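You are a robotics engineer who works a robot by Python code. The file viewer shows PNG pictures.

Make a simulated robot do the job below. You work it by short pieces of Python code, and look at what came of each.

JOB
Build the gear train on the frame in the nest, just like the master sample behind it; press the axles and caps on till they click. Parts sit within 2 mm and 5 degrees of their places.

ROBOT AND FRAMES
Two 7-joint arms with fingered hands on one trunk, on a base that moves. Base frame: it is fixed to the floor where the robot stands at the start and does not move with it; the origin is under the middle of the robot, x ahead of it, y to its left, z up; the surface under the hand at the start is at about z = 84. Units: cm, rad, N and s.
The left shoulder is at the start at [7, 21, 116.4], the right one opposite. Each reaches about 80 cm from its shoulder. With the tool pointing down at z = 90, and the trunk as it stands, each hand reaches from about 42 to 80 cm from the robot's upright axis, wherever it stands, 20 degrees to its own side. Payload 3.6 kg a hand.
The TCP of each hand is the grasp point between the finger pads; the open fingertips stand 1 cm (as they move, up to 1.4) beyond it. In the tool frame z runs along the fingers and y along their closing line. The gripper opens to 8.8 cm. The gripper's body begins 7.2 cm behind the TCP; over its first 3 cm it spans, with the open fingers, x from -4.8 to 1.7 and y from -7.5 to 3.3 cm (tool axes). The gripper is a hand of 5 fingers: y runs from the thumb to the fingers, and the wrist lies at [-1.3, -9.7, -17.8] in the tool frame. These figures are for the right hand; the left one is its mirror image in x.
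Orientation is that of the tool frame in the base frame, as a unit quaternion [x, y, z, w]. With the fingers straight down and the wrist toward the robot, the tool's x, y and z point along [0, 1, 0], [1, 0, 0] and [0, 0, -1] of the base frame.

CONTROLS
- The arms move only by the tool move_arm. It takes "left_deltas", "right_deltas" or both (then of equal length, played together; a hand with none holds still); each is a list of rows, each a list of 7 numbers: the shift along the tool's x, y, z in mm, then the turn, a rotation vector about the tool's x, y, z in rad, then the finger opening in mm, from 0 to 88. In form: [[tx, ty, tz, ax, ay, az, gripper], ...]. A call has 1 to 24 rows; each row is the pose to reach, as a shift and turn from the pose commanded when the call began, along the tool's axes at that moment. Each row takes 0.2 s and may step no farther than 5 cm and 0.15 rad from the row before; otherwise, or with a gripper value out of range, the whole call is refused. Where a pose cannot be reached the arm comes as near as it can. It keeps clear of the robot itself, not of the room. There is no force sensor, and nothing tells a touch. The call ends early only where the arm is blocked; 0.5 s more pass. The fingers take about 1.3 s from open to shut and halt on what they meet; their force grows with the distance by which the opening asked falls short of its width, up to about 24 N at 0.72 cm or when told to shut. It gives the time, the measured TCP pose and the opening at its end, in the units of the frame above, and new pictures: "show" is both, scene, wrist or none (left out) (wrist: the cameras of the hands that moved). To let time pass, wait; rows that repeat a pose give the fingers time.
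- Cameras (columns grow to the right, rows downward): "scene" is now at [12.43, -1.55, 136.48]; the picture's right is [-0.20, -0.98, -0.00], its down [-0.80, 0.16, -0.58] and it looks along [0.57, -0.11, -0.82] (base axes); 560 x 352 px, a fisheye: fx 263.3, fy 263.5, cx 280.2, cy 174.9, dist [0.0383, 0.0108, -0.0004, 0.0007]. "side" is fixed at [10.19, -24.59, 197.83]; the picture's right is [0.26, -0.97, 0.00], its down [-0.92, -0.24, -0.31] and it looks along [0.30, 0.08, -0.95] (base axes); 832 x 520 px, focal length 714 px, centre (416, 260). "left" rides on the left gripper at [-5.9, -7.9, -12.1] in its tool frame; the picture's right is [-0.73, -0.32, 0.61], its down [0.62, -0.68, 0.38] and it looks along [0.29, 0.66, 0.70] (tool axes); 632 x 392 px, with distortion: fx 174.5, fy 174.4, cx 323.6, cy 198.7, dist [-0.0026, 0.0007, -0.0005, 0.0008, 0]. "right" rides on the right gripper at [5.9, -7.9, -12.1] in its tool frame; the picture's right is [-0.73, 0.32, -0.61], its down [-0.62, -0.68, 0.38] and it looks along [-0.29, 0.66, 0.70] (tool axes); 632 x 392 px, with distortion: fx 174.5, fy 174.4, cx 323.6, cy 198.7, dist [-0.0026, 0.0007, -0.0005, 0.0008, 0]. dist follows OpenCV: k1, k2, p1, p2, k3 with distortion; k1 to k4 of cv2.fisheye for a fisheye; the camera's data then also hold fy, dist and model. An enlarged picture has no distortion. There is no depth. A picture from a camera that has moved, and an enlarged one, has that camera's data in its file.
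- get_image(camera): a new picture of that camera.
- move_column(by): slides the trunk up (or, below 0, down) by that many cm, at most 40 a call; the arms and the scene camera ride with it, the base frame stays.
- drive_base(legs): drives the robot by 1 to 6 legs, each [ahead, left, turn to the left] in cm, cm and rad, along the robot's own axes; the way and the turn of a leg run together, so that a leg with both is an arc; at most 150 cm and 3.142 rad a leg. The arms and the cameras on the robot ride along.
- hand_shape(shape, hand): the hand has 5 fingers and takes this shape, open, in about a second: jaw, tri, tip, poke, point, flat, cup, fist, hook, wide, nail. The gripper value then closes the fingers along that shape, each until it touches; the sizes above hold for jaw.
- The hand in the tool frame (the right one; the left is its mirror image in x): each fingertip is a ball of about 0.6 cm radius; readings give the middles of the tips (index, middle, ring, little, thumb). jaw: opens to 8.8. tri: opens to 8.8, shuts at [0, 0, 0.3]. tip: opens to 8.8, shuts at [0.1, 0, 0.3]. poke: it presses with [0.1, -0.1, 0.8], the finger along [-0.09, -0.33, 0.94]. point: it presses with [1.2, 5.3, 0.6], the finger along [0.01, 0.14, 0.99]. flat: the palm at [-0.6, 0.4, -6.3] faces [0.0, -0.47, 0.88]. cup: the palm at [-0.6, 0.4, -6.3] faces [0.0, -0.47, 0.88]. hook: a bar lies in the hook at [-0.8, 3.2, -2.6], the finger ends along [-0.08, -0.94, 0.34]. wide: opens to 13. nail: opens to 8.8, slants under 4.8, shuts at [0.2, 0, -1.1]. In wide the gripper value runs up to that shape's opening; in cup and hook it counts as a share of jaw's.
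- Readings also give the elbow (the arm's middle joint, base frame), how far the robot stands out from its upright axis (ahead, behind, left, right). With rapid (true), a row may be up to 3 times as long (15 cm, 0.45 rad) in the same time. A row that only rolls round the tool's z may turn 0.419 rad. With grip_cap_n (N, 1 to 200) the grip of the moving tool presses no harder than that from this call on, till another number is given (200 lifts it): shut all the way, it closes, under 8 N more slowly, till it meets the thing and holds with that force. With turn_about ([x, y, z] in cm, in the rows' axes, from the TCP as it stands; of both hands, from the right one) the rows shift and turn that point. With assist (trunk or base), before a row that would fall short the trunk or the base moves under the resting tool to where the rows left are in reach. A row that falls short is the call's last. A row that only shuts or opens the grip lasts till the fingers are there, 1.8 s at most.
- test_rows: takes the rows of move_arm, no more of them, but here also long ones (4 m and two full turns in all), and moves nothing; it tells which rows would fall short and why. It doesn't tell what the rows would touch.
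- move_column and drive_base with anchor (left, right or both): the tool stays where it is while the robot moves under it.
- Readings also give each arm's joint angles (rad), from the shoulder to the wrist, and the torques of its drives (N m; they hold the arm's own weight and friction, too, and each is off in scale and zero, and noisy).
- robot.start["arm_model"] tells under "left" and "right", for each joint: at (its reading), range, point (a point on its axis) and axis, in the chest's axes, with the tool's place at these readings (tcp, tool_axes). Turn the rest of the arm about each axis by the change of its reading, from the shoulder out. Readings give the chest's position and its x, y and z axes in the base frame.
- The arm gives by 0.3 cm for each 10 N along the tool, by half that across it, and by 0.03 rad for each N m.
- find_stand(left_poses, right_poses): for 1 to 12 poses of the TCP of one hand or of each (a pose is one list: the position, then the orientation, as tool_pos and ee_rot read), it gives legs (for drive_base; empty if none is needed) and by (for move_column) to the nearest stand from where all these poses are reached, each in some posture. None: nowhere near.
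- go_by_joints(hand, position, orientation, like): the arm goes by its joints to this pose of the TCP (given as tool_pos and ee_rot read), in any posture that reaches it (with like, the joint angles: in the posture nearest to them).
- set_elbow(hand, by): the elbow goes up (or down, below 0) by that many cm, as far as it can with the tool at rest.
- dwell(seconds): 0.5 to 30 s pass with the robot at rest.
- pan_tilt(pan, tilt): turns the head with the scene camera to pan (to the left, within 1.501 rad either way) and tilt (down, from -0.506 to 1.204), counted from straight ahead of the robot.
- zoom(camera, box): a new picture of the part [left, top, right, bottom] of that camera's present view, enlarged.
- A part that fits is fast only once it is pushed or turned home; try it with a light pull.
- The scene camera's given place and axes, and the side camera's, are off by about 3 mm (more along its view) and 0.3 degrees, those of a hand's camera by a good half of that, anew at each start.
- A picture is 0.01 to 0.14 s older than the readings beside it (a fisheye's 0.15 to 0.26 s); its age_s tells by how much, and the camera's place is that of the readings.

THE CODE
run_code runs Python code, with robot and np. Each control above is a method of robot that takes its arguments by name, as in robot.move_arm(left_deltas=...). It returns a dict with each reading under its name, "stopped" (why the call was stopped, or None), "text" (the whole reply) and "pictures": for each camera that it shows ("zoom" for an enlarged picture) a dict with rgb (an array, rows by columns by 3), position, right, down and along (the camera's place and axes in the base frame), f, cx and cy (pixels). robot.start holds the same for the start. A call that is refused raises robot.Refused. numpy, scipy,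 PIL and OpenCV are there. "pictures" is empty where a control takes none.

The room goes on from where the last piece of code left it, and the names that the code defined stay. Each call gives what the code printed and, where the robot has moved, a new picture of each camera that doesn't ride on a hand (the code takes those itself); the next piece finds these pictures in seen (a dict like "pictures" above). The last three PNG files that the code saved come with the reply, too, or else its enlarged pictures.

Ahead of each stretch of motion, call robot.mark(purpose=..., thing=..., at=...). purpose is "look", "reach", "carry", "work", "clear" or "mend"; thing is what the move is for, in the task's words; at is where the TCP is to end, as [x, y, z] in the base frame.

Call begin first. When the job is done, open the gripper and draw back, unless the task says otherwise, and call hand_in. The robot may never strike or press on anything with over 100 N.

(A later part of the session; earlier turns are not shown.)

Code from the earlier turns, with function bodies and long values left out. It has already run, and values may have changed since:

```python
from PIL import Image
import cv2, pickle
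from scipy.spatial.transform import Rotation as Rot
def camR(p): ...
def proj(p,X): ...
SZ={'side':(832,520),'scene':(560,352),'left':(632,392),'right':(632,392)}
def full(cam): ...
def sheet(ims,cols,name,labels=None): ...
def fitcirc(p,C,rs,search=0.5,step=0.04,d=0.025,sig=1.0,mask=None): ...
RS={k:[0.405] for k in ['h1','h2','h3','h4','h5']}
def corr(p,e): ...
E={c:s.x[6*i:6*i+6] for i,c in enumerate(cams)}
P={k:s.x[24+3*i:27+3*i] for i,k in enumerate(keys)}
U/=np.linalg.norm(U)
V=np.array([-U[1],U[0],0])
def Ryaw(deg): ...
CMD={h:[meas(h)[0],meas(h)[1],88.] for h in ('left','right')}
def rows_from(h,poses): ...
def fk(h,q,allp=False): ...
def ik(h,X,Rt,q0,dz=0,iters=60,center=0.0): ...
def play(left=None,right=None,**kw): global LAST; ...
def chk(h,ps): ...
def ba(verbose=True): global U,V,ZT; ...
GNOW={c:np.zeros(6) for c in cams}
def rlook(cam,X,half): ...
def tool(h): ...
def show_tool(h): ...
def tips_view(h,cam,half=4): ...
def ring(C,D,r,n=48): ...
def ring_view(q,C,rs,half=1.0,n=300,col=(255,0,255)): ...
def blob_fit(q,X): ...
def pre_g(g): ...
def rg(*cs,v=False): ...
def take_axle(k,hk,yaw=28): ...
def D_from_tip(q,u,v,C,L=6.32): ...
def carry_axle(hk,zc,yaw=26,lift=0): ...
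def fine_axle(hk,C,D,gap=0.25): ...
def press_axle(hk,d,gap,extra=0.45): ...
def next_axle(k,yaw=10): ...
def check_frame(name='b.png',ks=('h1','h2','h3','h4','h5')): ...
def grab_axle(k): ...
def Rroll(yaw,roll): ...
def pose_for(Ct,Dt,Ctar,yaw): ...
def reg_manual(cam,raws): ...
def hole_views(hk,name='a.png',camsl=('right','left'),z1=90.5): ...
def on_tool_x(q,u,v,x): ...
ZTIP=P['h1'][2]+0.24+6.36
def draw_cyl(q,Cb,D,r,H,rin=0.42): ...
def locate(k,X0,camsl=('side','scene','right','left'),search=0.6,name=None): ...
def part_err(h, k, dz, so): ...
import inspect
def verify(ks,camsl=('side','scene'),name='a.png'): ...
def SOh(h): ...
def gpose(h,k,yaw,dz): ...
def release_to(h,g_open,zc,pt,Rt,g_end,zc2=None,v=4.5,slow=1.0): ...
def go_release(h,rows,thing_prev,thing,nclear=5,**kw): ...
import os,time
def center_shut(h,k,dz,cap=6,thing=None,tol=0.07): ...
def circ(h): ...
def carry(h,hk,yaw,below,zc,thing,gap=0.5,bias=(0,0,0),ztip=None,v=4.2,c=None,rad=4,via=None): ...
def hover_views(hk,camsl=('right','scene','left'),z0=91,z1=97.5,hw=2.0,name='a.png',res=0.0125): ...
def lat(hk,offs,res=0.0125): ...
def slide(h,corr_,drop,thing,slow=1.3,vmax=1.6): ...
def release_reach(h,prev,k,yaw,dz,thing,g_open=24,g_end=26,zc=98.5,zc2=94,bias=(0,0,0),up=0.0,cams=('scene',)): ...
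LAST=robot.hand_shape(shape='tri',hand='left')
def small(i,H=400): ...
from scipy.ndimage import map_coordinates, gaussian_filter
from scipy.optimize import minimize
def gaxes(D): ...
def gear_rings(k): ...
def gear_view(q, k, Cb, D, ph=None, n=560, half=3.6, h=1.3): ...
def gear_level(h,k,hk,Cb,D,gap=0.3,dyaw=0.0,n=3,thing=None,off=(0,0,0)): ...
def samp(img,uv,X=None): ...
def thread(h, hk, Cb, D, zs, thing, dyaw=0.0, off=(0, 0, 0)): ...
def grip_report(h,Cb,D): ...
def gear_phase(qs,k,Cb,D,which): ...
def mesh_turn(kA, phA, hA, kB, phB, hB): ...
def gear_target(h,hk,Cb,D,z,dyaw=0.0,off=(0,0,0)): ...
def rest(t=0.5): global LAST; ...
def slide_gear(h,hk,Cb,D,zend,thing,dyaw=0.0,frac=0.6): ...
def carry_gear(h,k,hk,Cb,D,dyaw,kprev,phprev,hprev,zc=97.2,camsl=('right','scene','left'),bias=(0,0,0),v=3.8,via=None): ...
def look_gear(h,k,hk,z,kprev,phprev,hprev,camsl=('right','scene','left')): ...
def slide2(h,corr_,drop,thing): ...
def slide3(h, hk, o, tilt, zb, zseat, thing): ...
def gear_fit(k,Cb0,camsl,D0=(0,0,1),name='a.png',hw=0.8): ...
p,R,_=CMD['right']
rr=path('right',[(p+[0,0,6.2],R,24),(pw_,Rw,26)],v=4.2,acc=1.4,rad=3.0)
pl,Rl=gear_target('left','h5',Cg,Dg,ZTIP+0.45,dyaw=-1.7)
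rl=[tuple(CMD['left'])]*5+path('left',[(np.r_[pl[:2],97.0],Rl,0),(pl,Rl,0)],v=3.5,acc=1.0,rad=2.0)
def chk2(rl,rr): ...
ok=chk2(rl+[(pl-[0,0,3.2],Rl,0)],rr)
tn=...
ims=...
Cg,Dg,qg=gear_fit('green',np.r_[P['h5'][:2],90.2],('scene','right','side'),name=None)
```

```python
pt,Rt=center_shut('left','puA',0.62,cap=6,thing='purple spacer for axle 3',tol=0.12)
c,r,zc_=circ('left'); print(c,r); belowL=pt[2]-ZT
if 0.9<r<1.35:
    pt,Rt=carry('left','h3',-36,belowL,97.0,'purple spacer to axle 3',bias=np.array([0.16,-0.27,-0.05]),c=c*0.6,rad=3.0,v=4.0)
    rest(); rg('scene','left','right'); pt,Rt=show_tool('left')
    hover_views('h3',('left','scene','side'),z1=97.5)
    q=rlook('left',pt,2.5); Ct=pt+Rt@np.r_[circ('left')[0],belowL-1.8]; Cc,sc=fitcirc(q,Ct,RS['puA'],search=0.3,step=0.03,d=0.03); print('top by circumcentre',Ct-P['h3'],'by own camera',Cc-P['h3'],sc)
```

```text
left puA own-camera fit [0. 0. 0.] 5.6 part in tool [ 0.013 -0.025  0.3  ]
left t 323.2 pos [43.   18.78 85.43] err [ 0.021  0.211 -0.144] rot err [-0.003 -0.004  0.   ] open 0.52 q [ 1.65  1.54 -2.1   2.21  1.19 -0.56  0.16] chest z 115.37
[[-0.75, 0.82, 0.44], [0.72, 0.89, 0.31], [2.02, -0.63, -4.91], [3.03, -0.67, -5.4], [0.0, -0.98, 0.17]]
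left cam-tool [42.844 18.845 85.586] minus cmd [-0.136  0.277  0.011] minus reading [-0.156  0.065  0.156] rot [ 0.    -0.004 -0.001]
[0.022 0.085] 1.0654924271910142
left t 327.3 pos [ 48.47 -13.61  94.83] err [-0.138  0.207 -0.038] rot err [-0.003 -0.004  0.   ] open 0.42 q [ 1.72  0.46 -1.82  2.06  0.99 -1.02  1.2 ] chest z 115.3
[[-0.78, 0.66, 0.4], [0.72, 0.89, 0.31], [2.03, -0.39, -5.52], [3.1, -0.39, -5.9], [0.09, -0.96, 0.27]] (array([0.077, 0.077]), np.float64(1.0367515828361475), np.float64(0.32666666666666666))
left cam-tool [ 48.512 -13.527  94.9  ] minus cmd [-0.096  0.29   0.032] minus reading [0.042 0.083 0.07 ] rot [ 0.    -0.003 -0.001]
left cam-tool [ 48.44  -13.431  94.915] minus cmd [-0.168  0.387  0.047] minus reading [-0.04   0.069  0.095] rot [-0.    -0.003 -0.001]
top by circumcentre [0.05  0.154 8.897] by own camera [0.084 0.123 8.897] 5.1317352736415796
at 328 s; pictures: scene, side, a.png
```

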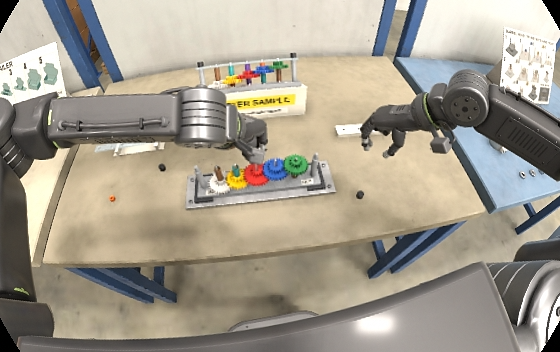

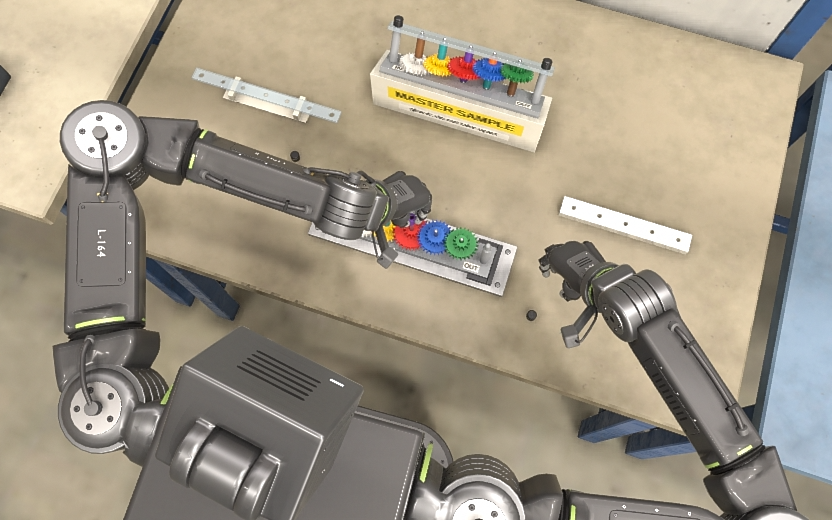

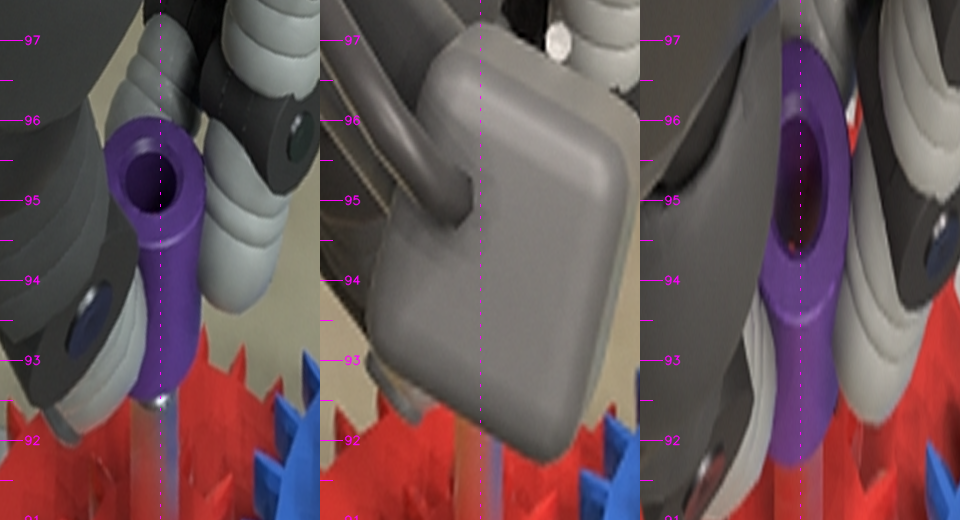

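```python
pt,Rt=slide3('left','h3',np.array([0.03,0.15,0]),np.array([0.0,-0.04,0]),pt[2]-belowL,90.2+0.15,'purple spacer down axle 3')
hover_views('h3',('left','scene','side'),z0=87,z1=96,hw=4,res=0.02)
```

```text
left t 329.3 pos [ 48.53 -13.6   92.5 ] err [-0.048  0.308  0.133] rot err [ 0.001 -0.007  0.   ] open 0.57 q [ 1.65  0.48 -1.84  2.07  0.88 -0.99  1.23] chest z 115.3
left t 330.2 pos [ 48.56 -13.62  91.88] err [-0.018  0.288  0.086] rot err [ 0.001 -0.007  0.   ] open 0.43 q [ 1.65  0.48 -1.86  2.06  0.87 -0.97  1.25] chest z 115.47
[[-0.66, 0.72, 0.29], [0.85, 0.78, 0.28], [2.03, -0.39, -5.52], [3.1, -0.39, -5.9], [-0.01, -1.03, 0.25]]
left cam-tool [ 48.431 -13.629  91.913] minus cmd [-0.147  0.279  0.119] minus reading [-0.129 -0.009  0.033] rot [ 0.002 -0.004 -0.002]
at 330 s; pictures: scene, side, a.png
```

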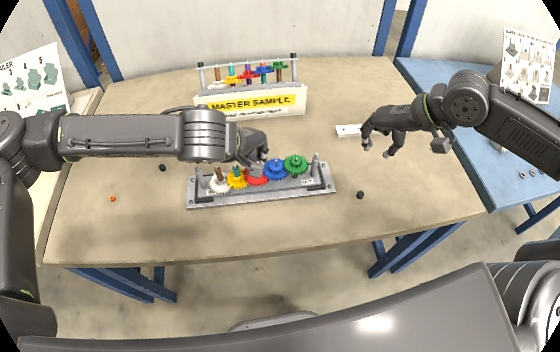

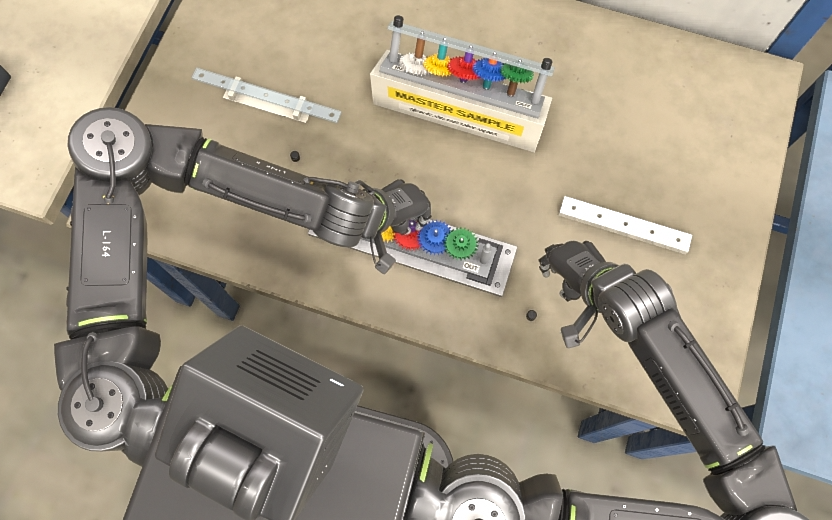

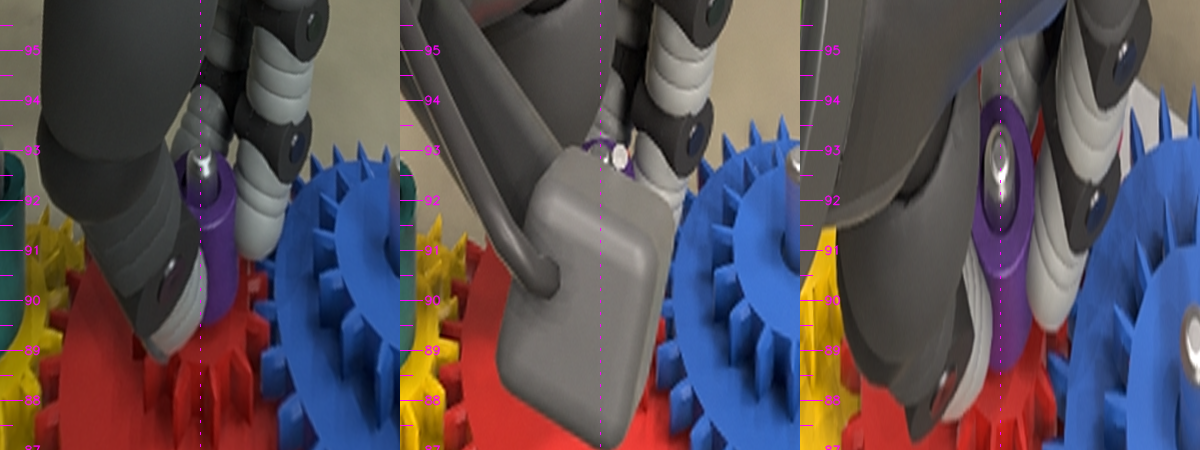

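```python
ims=release_reach('left','purple spacer on axle 3','orA',-36,0.22,'orange spacer for axle 4',g_open=22,g_end=26,zc=97.6,zc2=96.0,bias=np.array([0.16,-0.24,0]),up=0.05)
print(LAST['left_fingertips'])
sheet(ims,2,'a.png')
```

```text
left t 331.9 pos [ 48.57 -13.59  91.85] err [-0.008  0.318  0.056] rot err [-0.001 -0.003  0.   ] open 2.01 q [ 1.65  0.48 -1.86  2.06  0.87 -0.97  1.25] chest z 115.47
left t 335.4 pos [51.23 23.8  85.06] err [-0.245  0.402 -0.064] rot err [-0.007  0.001 -0.002] open 2.38 q [ 1.6   1.36 -2.02  1.81  1.68 -0.53 -0.31] chest z 115.48
left cam-tool [51.345 23.834 85.098] minus cmd [-0.13   0.435 -0.026] minus reading [0.115 0.034 0.038] rot [-0.005  0.002 -0.003]
left orA own-camera fit [ 0. -0.  0.] 6.7 part in tool [-0.174  0.09   0.325]
[-0.174  0.09   0.025]
[[-0.79, 1.94, 0.41], [0.73, 1.95, 0.25], [2.05, -0.62, -4.68], [3.01, -0.53, -5.15], [0.16, -2.0, 0.34]]
at 335 s; pictures: scene, side, a.png
```

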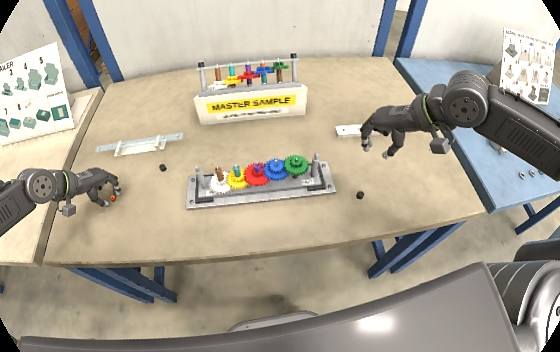

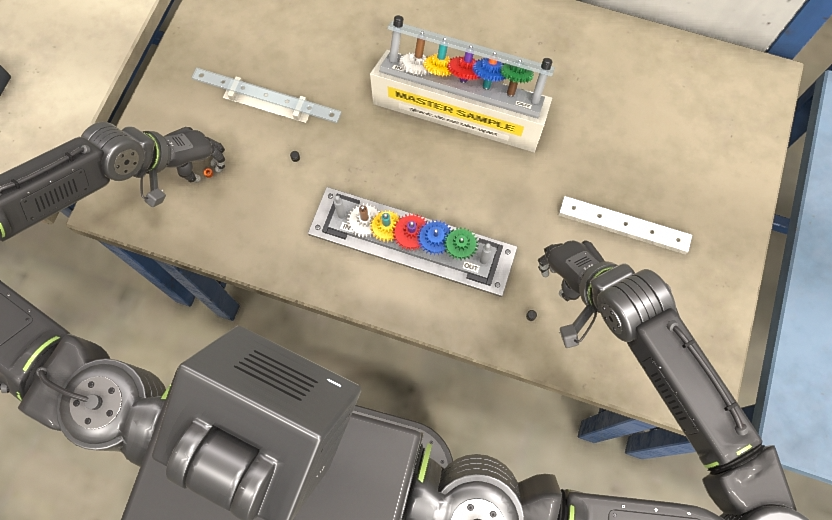

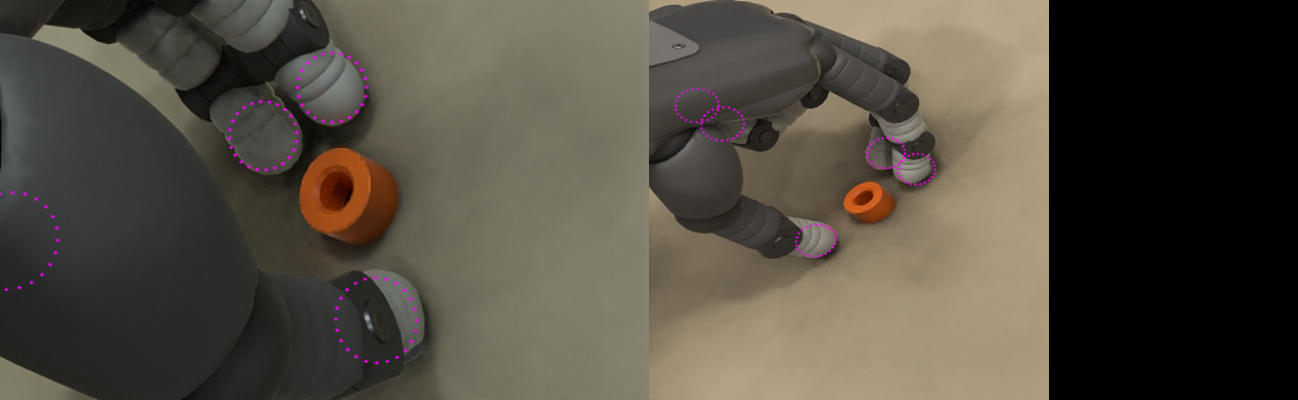

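```python
pt,Rt=center_shut('left','orA',0.22,cap=6,thing='orange spacer for axle 4',tol=0.1)
c,r,zc_=circ('left'); print(c,r); belowL=pt[2]-ZT
if 0.9<r<1.35:
    pt,Rt=carry('left','h4',-38,belowL,96.6,'orange spacer to axle 4',bias=np.array([0.16,-0.32,-0.05]),c=c*0.6,rad=3.0,v=4.0)
    rest(); rg('scene','left','right','side'); pt,Rt=show_tool('left')
    hover_views('h4',('left','scene','side','right'),z1=97.0)
    q=rlook('left',pt,2.5); Ct=pt+Rt@np.r_[circ('left')[0],belowL-0.9]; Cc,sc=fitcirc(q,Ct,RS['puA'],search=0.3,step=0.03,d=0.03); print('top by circumcentre',Ct-P['h4'],'by own camera',Cc-P['h4'],sc)
```

```text
left orA own-camera fit [ 0. -0.  0.] 6.8 part in tool [-0.174  0.09   0.325]
left t 337.1 pos [51.4  23.62 85.02] err [-0.046  0.415 -0.104] rot err [-0.005  0.002 -0.002] open 0.42 q [ 1.6   1.36 -2.02  1.81  1.67 -0.53 -0.29] chest z 115.47
[[-0.7, 0.71, 0.27], [0.79, 0.92, 0.28], [2.08, -0.55, -5.01], [2.96, -0.61, -5.54], [0.04, -1.04, 0.3]]
left cam-tool [51.207 23.716 85.134] minus cmd [-0.239  0.511  0.01 ] minus reading [-0.193  0.096  0.114] rot [-0.006  0.    -0.003]
[0.154 0.04 ] 1.0858014886896785
left t 341.0 pos [ 48.07 -17.67  94.51] err [-0.258  0.27   0.094] rot err [-0.003  0.001 -0.001] open 0.39 q [ 1.72  0.33 -1.82  1.98  1.   -1.01  1.21] chest z 115.37
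[[-0.85, 0.67, 0.44], [0.79, 0.92, 0.28], [2.13, -0.38, -5.52], [3.09, -0.59, -5.85], [-0.01, -0.94, 0.34]] (array([0.072, 0.127]), np.float64(1.0699724969066406), np.float64(0.35333333333333333))
left cam-tool [ 48.127 -17.655  94.529] minus cmd [-0.201  0.285  0.113] minus reading [0.057 0.015 0.019] rot [-0.001  0.001 -0.005]
left cam-tool [ 48.118 -17.653  94.529] minus cmd [-0.21   0.287  0.113] minus reading [0.048 0.017 0.029] rot [-0.001  0.    -0.005]
top by circumcentre [ 0.018 -0.114  8.063] by own camera [ 0.109 -0.235  8.063] 4.917404017493951
at 342 s; pictures: scene, side, a.png
```

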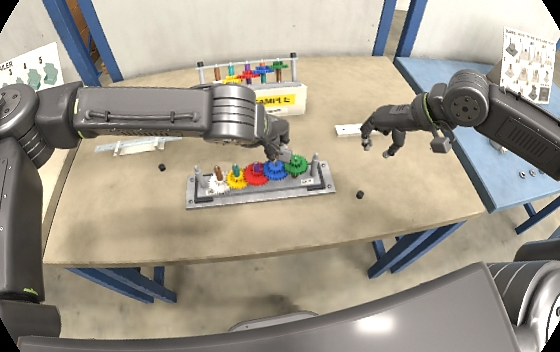

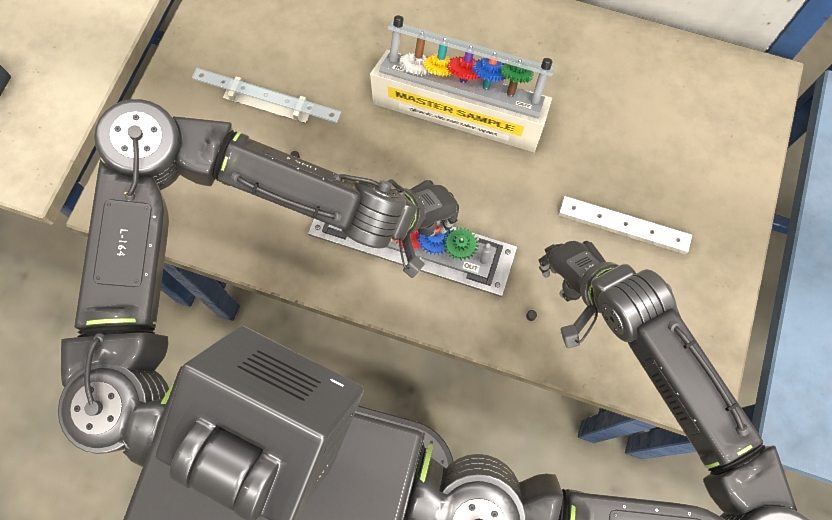

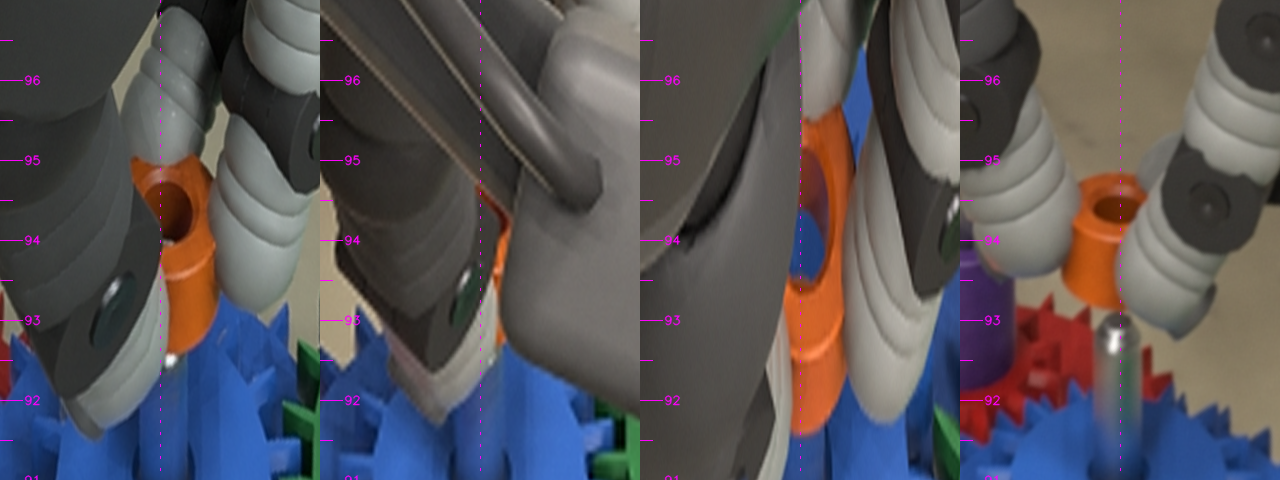

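```python
o=lat('h4',dict(left=3,right=-1))
pt,Rt=slide3('left','h4',o,np.zeros(3),pt[2]-belowL,91.1+0.2,'orange spacer down axle 4')
hover_views('h4',('left','right','side'),z0=88,z1=96,hw=4,res=0.02)
```

```text
offset [-0.042 -0.037] resid [-0.  0.]
left t 343.2 pos [ 48.21 -17.65  92.25] err [-0.16   0.253  0.023] rot err [-0.003  0.001 -0.001] open 0.46 q [ 1.67  0.33 -1.84  1.97  0.94 -1.    1.23] chest z 115.37
[[-0.85, 0.75, 0.28], [0.79, 0.92, 0.28], [2.06, -0.42, -5.39], [3.1, -0.43, -5.81], [0.04, -0.95, 0.26]]
left cam-tool [ 48.207 -17.574  92.396] minus cmd [-0.164  0.328  0.169] minus reading [-0.003  0.076  0.146] rot [-0.001  0.001 -0.005]
at 343 s; pictures: scene, side, a.png
```

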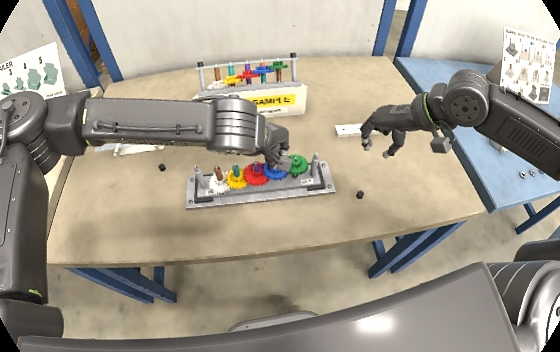

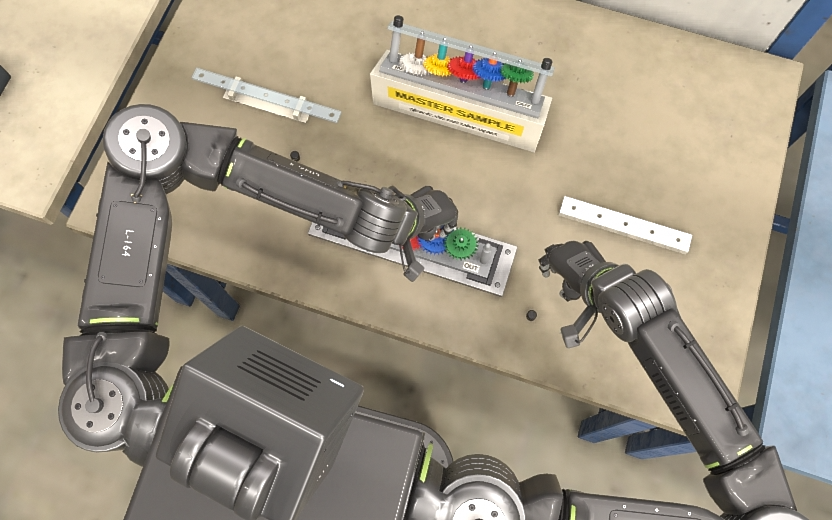

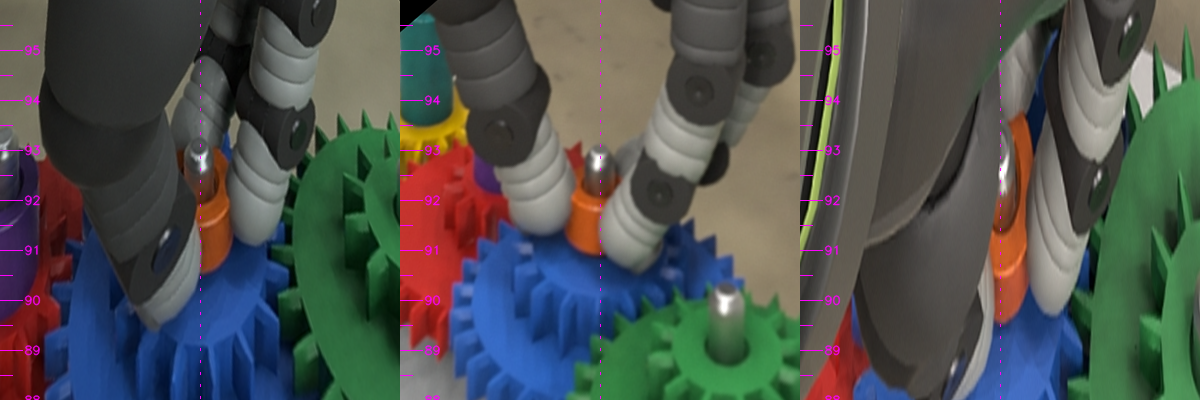

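```python
rg('side','scene',v=True)
print(U,V)
Bc=np.array([67.3,18.3,86.8]); SH=np.array([-12.4,-8.2,-4.4,0,4.0,8.2,12.4])
Uu=(P['h5']-P['h1']); Uu/=np.linalg.norm(Uu); print(Uu)
ims=[]
for cc in ('side','scene'):
    for s in SH:
        X=Bc+Uu*s; q=rlook(cc,X,2.6); ims.append(ring_view(q,X,[0.45],2.0,270))
sheet(ims,7,'a.png')
Image.fromarray(rlook('scene',Bc,15)['rgb']).save('b.png')
```

```text
side reg ['b3', 'b4', 'capA', 'capB'] G world [ 0. -0.  0.] [-0. -0. -0.] max 0.025
scene reg ['b1', 'b2', 'b3', 'b4', 'capA', 'capB'] G world [-0.012 -0.    -0.004] [ 0.015  0.015 -0.041] max 0.01
[-0.063 -0.998  0.   ] [ 0.998 -0.063  0.   ]
[-0.063 -0.998 -0.   ]
at 343 s; pictures: a.png, b.png
```

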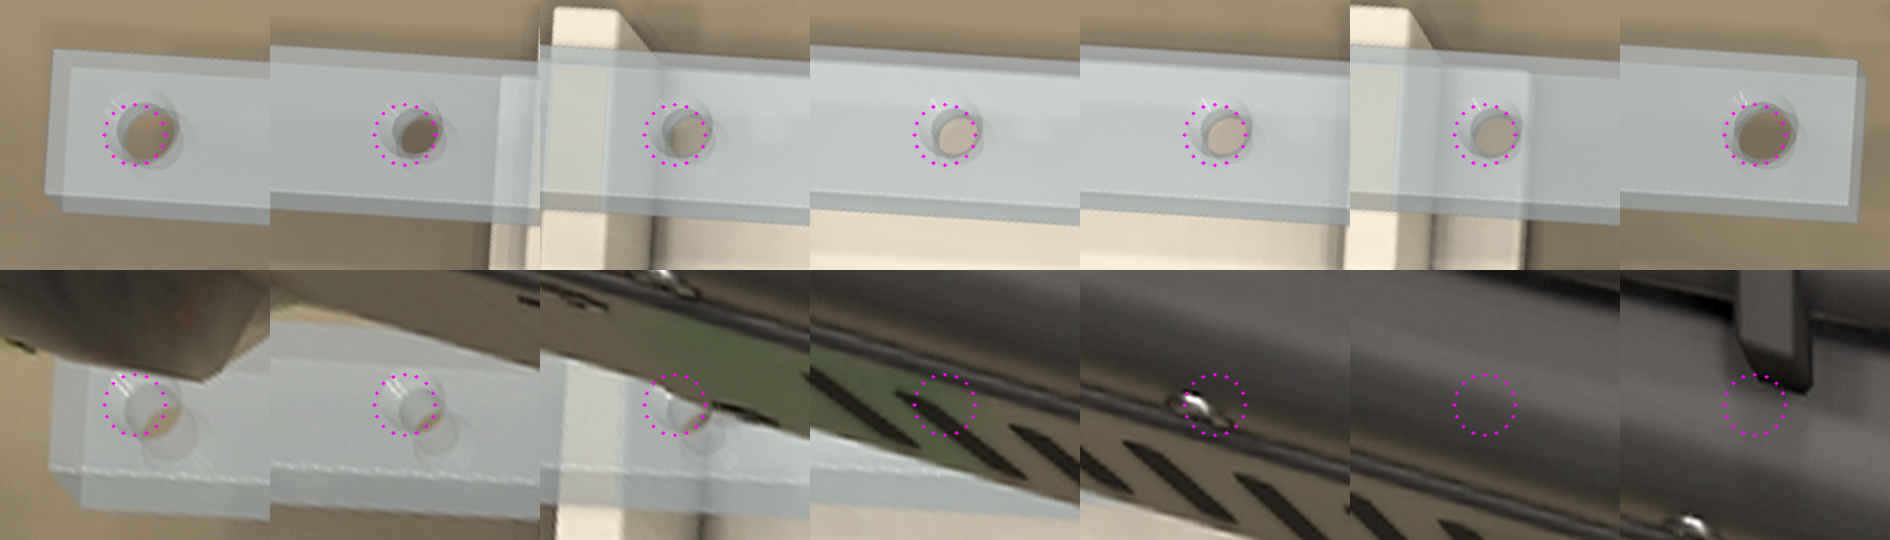

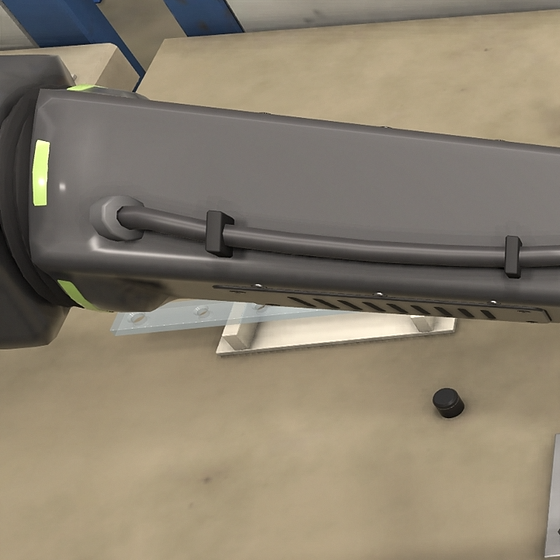

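```python
Bc=np.array([67.48,18.25,86.70]); YB=np.degrees(np.arctan2(V[1],V[0])); print(YB)
def tst(h,poses):
    t=robot.test_rows(**{h+'_deltas':rows_from(h,poses)})['text'].split('\n')[0]; return t[:330]
p,R,_=CMD['left']
for pitch in (0,-10,10,20):
  for s in (0,-2.2):
    Rb=Ryaw(YB)@Rot.from_euler('x',pitch,degrees=True).as_matrix()
    g=Bc+U*s; f=np.r_[P['h3'][:2],92.8]+U*s
    wp=[(p+[0,0,5],R,30),(g+[0,0,9],Rb,30),(g,Rb,30),(g+[0,0,10],Rb,0),((g+f)/2+[0,0,7],Rb,0),(f+[0,0,4],Rb,0),(f,Rb,0)]
    print(pitch,s,Rb[:,2].round(2),tst('left',wp))
```

```text
-3.6138417330614585
0 0 [ 0.  0. -1.] every row is in reach
0 -2.2 [ 0.  0. -1.] every row is in reach
-10 0 [ 0.17 -0.01 -0.98] every row is in reach
-10 -2.2 [ 0.17 -0.01 -0.98] every row is in reach
10 0 [-0.17  0.01 -0.98] every row is in reach
10 -2.2 [-0.17  0.01 -0.98] every row is in reach
20 0 [-0.34  0.02 -0.94] every row is in reach
20 -2.2 [-0.34  0.02 -0.94] every row is in reach
at 343 s; pictures: scene, side
```

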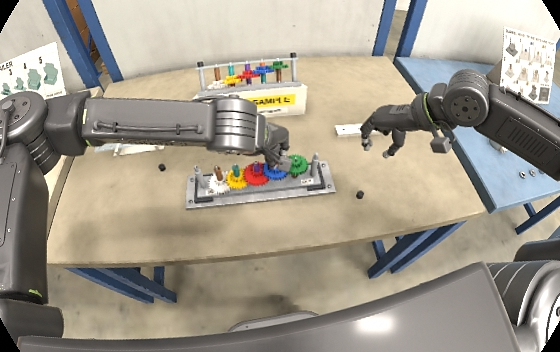

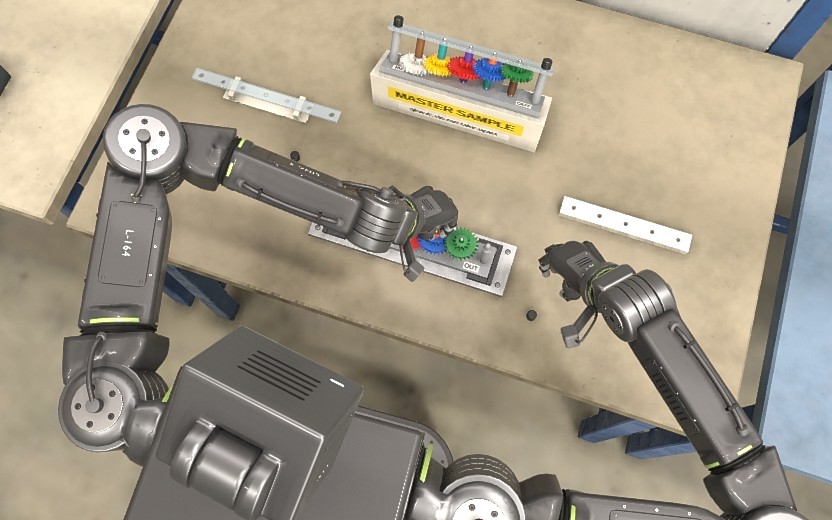

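```python
print([ (np.round(j['range'],2).tolist()) for j in robot.start['arm_model']['left']['joints']] if isinstance(robot.start['arm_model']['left'],dict) and 'joints' in robot.start['arm_model']['left'] else robot.start['arm_model']['left'])
for yaw in (-3.6,3,10,17):
  for dx in (0,-2):
    Rb=Ryaw(yaw); g=Bc; f=np.r_[P['h3'][:2],92.8]+[dx,0,0]
    wp=[(p+[0,0,5],R,30),(g+[0,0,9],Ryaw(YB),30),(g,Ryaw(YB),30),(g+[0,0,10],Ryaw(YB),0),((g+f)/2+[0,0,7],Ryaw(YB),0),(f+[0,0,4],Rb,0),(f,Rb,0)]
    print(yaw,dx,tst('left',wp))
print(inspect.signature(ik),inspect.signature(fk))
```

```text
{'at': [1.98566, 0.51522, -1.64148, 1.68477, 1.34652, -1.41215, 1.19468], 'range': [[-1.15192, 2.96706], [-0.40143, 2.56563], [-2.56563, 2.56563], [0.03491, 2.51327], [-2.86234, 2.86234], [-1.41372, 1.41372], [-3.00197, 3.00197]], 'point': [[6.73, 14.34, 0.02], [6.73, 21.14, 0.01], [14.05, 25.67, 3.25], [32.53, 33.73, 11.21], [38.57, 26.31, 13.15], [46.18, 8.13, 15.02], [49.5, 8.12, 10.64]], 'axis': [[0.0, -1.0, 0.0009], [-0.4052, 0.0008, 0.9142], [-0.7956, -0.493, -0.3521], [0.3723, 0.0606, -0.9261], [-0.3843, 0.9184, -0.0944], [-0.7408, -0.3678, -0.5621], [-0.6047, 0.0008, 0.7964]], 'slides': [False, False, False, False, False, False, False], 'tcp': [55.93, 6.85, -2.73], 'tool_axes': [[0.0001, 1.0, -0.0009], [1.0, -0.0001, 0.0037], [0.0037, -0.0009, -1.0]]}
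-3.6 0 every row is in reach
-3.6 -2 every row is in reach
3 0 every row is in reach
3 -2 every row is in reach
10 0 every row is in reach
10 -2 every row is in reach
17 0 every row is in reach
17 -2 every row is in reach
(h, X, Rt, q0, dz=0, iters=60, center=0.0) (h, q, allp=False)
at 343 s; pictures: scene, side
```

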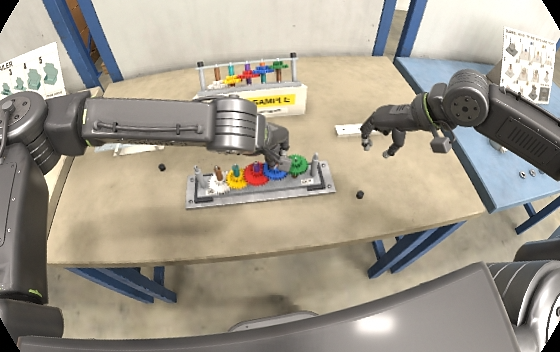

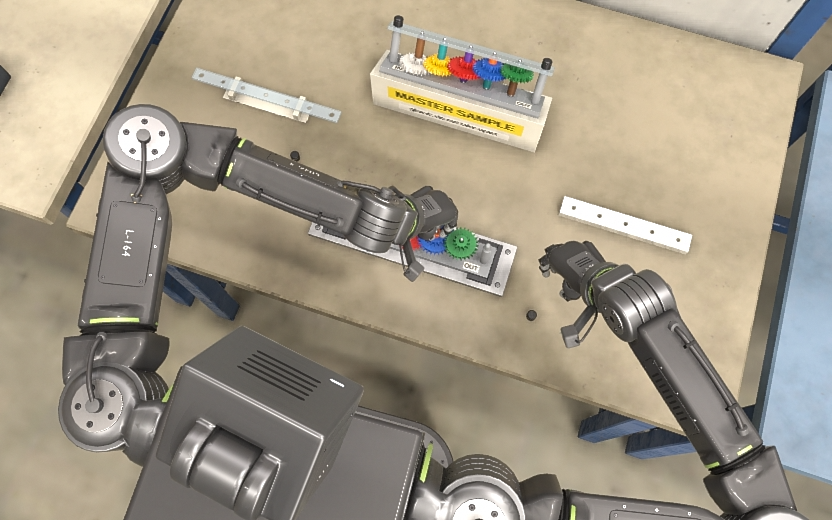

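```python
p,R,_=CMD['left']; Rb=Ryaw(YB)
pt_=Bc+[0,0,-0.25+0.28+0.12]+[0.16,-0.27,-0.05]
rows=release_to('left',22,97.3,pt_,Rb,38,zc2=95.0)
if chk('left',rows):
    robot.mark(purpose='clear',thing='orange spacer on axle 4',at=p.tolist())
    play(left=[(p,R,22)])
    robot.mark(purpose='reach',thing='bridge plate',at=pt_.tolist())
    play(left=rows[1:-1]); rest()
rg('scene','left','right','side',v=True); pt,Rt=show_tool('left'); print(LAST['left_fingertips'])
sheet([small(tips_view('left',c,4),500) for c in ('left','scene')],2,'a.png')
ims=[]
for cc in ('side','scene','left'):
    for s in SH:
        X=Bc+U*s
        try: q=rlook(cc,X,2.6); ims.append(ring_view(q,X,[0.45],2.0,270))
        except Exception as e: ims.append(np.zeros((270,270,3),np.uint8))
sheet(ims,7,'b.png')
```

```text
left t 344.6 pos [ 48.26 -17.65  92.23] err [-0.11   0.253  0.003] rot err [-0.003  0.001 -0.001] open 2.05 q [ 1.67  0.33 -1.84  1.97  0.94 -1.    1.23] chest z 115.37
left t 348.9 pos [67.49 18.2  86.74] err [-0.15  0.22 -0.06] rot err [-0.    -0.003 -0.005] open 3.55 q [ 1.58  0.84 -1.94  1.39  1.19 -0.67  0.74] chest z 115.42
scene reg ['b1', 'b2', 'b3', 'b4', 'capA', 'capB'] G world [-0.017 -0.006 -0.007] [ 0.018  0.009 -0.031] max 0.009
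left reg ['capA'] G world [ 0.062 -0.073  0.025] [-0.017 -0.013  0.004] max 0.026
right reg ['b3', 'b4', 'capB'] G world [0.067 0.033 0.043] [ 0.028 -0.049 -0.019] max 0.025
side reg ['b1', 'b2', 'b3', 'b4', 'capA', 'capB'] G world [0. 0. 0.] [ 0. -0.  0.] max 0.024
left cam-tool [67.486 18.308 86.922] minus cmd [-0.154  0.328  0.122] minus reading [-0.004  0.128  0.172] rot [ 0.    -0.002 -0.007]
[[-0.69, 2.52, 0.42], [0.72, 2.47, 0.26], [2.04, -0.58, -4.58], [3.01, -0.68, -5.18], [0.06, -2.48, 0.3]]
at 349 s; pictures: scene, side, a.png, b.png
```

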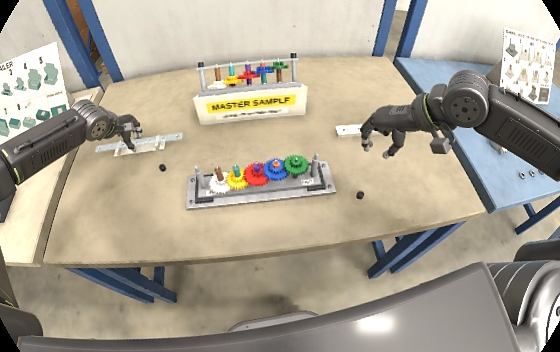

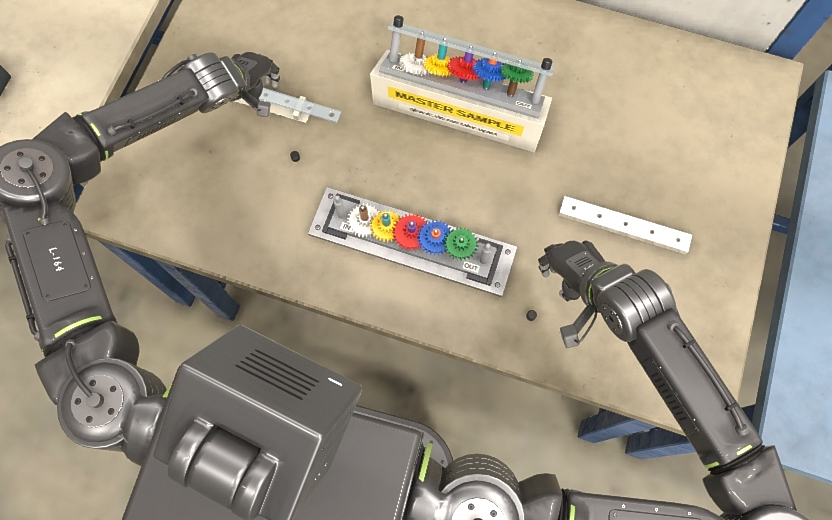

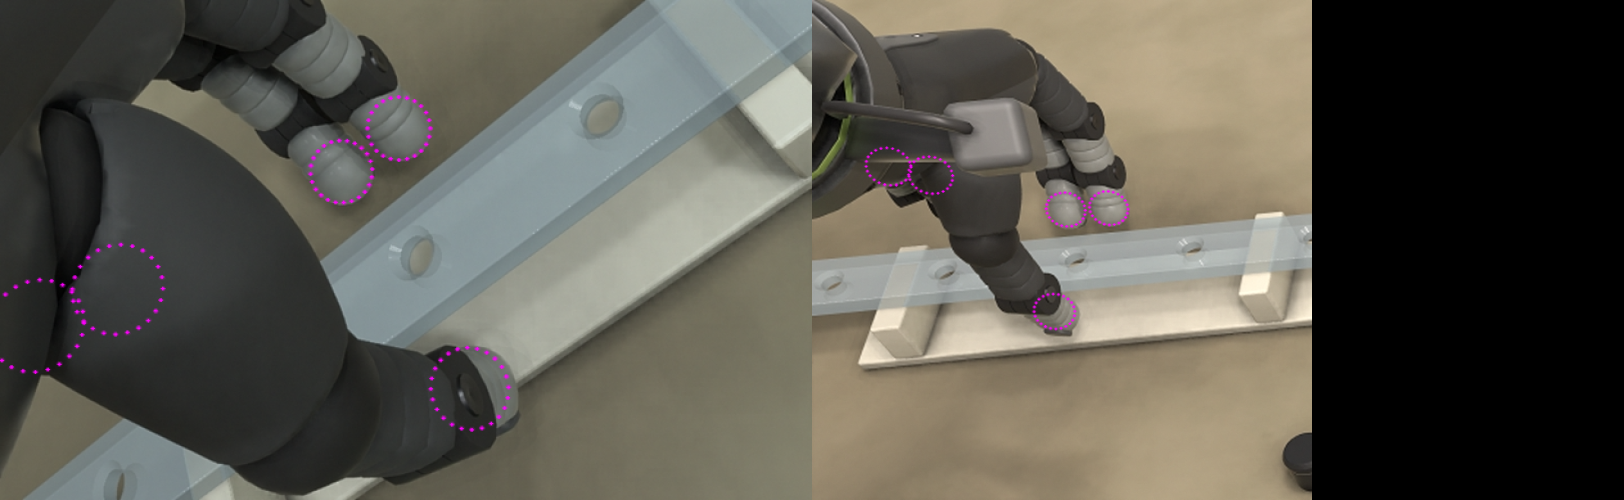

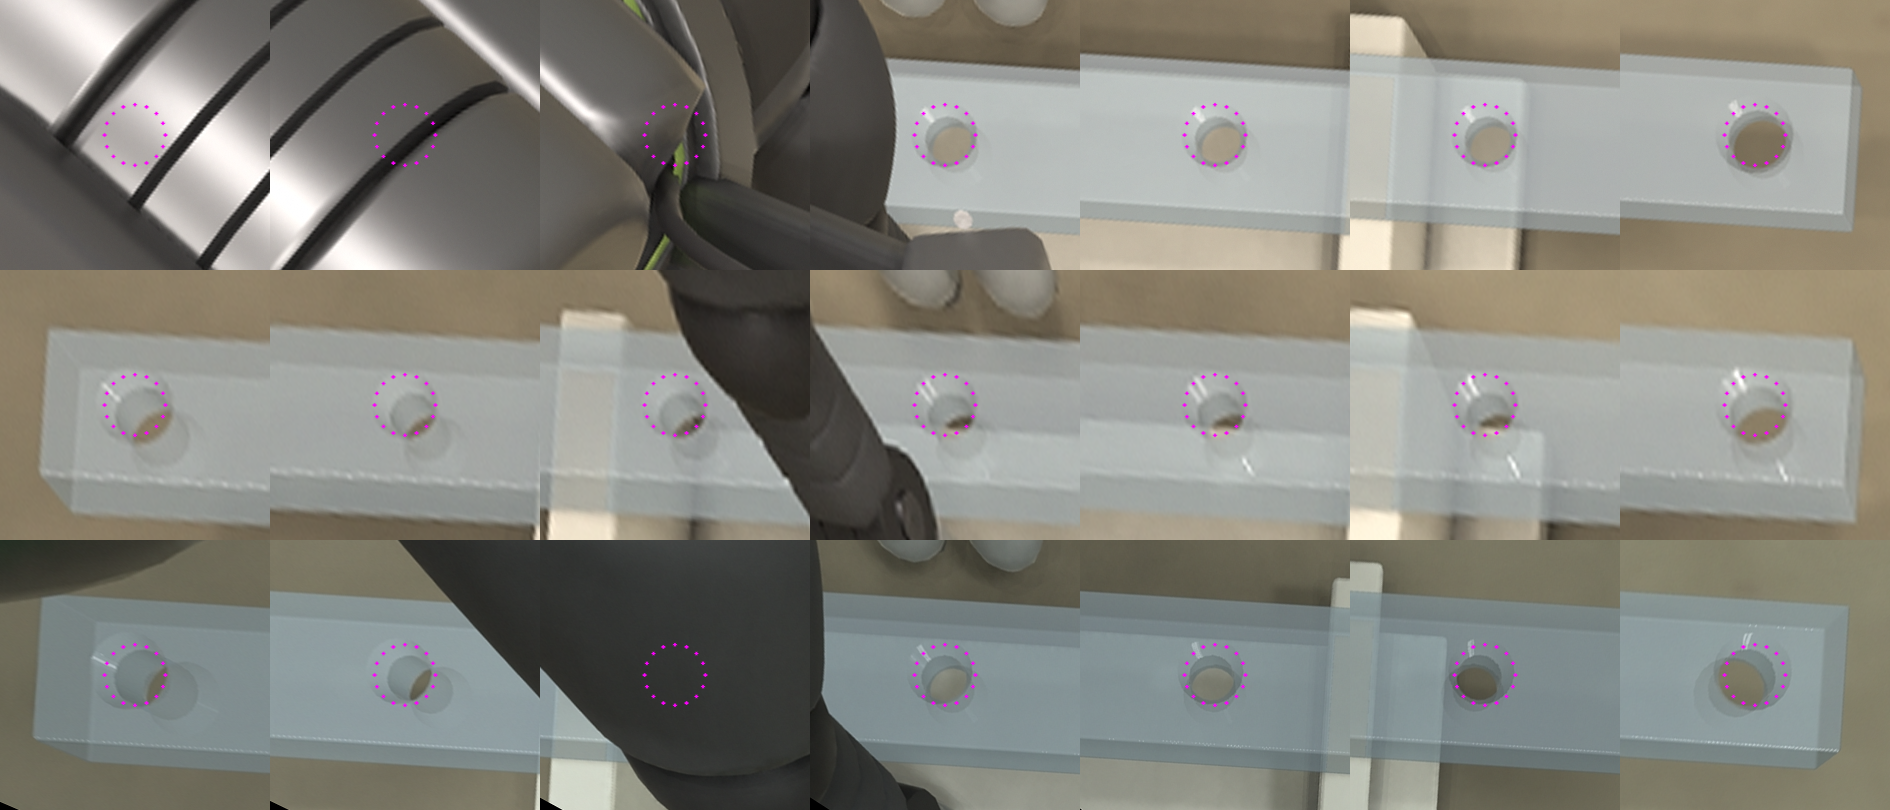

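```python
BR=dict(L=27.6,W=2.2,T=0.5)
def bridge_axes(x):
    Rm=Rot.from_rotvec(x[3:6]).as_matrix(); return Rm@U,Rm@V,Rm@np.array([0,0,1.])
def bridge_edges(x,dims=None,n=60):
    L,W,T=dims if dims is not None else (BR['L'],BR['W'],BR['T']); u,v,w=bridge_axes(x); C=x[:3]; out=[]
    s=np.linspace(-L/2+0.3,L/2-0.3,n); t=np.linspace(-W/2+0.15,W/2-0.15,12)
    for dz in (0,-T):
        for sg in (1,-1):
            out.append((C+s[:,None]*u+sg*W/2*v+dz*w,u,1.0))
            out.append((C+t[:,None]*v+sg*L/2*u+dz*w,v,1.0))
    return out
def bridge_pics(C,camsl,ss=(-11,-5.5,0,5.5,11)):
    out=[]
    for cc in camsl:
        b=corr(full(cc),E[cc]+GNOW[cc]); W_,H_=SZ[cc]
        for s in ss:
            X=C+U*s; c=camR(b)@(X-b['position']); u,v=proj(b,X)
            if c[2]<1 or not(6<u<W_-6 and 6<v<H_-6): continue
            q=rlook(cc,X,3.8); q['s']=s; q['cam']=cc; out.append(q)
    return out
def bridge_fit(x0,qs,dims_free=False,sigs=((0.10,0.12,0.12),(0.04,0.06,0.05),(0.02,0.035,0.02)),fixed=()):
    def score(y,ims,d):
        x=y[:6]; dims=y[6:9] if dims_free else None; tot=0; u=bridge_axes(x)[0]
        Ed=bridge_edges(x,dims); Xa=np.vstack([e[0] for e in Ed]); Da=np.vstack([np.tile(e[1],(len(e[0]),1)) for e in Ed]); sa=(Xa-x[:3])@u
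        for q,im in zip(qs,ims):
            m=np.abs(np.clip(sa,-13.5,13.5)-q['s'])<2.8; X=Xa[m]; n=np.cross(Da[m],X-q['position']); n/=np.linalg.norm(n,axis=1,keepdims=True)
            A=samp(im,q,X+n*d); B=samp(im,q,X-n*d); uv=proj(q,X); H_,W_=im.shape[:2]; ok=(uv[:,0]>3)&(uv[:,1]>3)&(uv[:,0]<W_-3)&(uv[:,1]<H_-3)
            # bluish plate against the rest
            g=np.abs((A[:,2]-A[:,0])-(B[:,2]-B[:,0]))/(A+B+20).mean(1)*2+0.3*np.abs(A-B).mean(1)/(A+B+20).mean(1)*2
            tot+=(np.sqrt(np.clip(g,0,0.15)+0.003)*ok).sum()
        return tot
    y=np.r_[x0,[BR['L'],BR['W'],BR['T']]] if dims_free else np.array(x0,float)
    for sig,d,st in sigs:
        ims=[gaussian_filter(q['rgb'].astype(float),(sig*q['f']/np.linalg.norm(q['position']-y[:3]),)*2+(0,)) for q in qs]
        steps=np.r_[st,st,st,st/12,st/2,st/12,[st,st,st] if dims_free else []]
        for rep_ in range(2):
            y=minimize(lambda y:-score(y,ims,d),y,method='Nelder-Mead',options=dict(initial_simplex=np.vstack([y,y+np.diag(steps)]),xatol=0.001,fatol=1e-3,maxfev=450)).x
    print('bridge',y[:3],'rot deg',np.degrees(y[3:6]).round(2),y[6:],'score',round(score(y,ims,d),1))
    return y
def bridge_show(x,qs,name='a.png',H=330,cols=5):
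    ims=[]; u,v,w=bridge_axes(x)
    for q in qs:
        im=q['rgb'].copy(); pts=[e[0] for e in bridge_edges(x,n=90)]+[ring(x[:3]+u*s,w,0.58 if abs(s)>12 else 0.48,14) for s in SH]
        for X in np.vstack(pts):
            if (camR(q)@(X-q['position']))[2]<1: continue
            a,b=proj(q,X)-0.5
            if abs(a)<2000 and abs(b)<2000: cv2.circle(im,(int(a*16),int(b*16)),20,(255,0,255),-1,cv2.LINE_AA,4)
        im=small(im,H); ims.append(im[:,max(0,(im.shape[1]-390)//2):][:,:390])
    sheet(ims,cols,name,[q['cam']+' %g'%q['s'] for q in qs])
t0=time.time()
qs=bridge_pics(Bc,('side','scene','left'))
xa=bridge_fit(np.r_[Bc,0,0,0],[q for q in qs if q['cam']!='left'],True)
xb=bridge_fit(np.r_[Bc,0,0,0],qs,True)
BR.update(L=27.6,W=round(xb[7],2),T=round(xb[8],2))
xl=bridge_fit(np.r_[Bc,0,0,0],[q for q in qs if q['cam']=='left'])
print(time.time()-t0); bridge_show(xb[:6],qs)
pt,Rt=tool('left'); print('in tool',Rt.T@(xl[:3]-pt),Rt.T@(xb[:3]-pt))
```

```text
bridge [67.529 18.35  86.356] rot deg [-0.5  -7.4  -0.01] [27.909  2.374 -0.   ] score 182.9
bridge [67.528 18.327 86.372] rot deg [ -0.74 -11.07  -0.  ] [27.882  2.278 -0.   ] score 274.4
bridge [67.312 18.497 86.776] rot deg [-1.11 -4.98 -0.49] [] score 98.3
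32.90332627296448
in tool [ 0.176 -0.187  0.147] [0.021 0.039 0.55 ]
at 349 s; pictures: a.png
```

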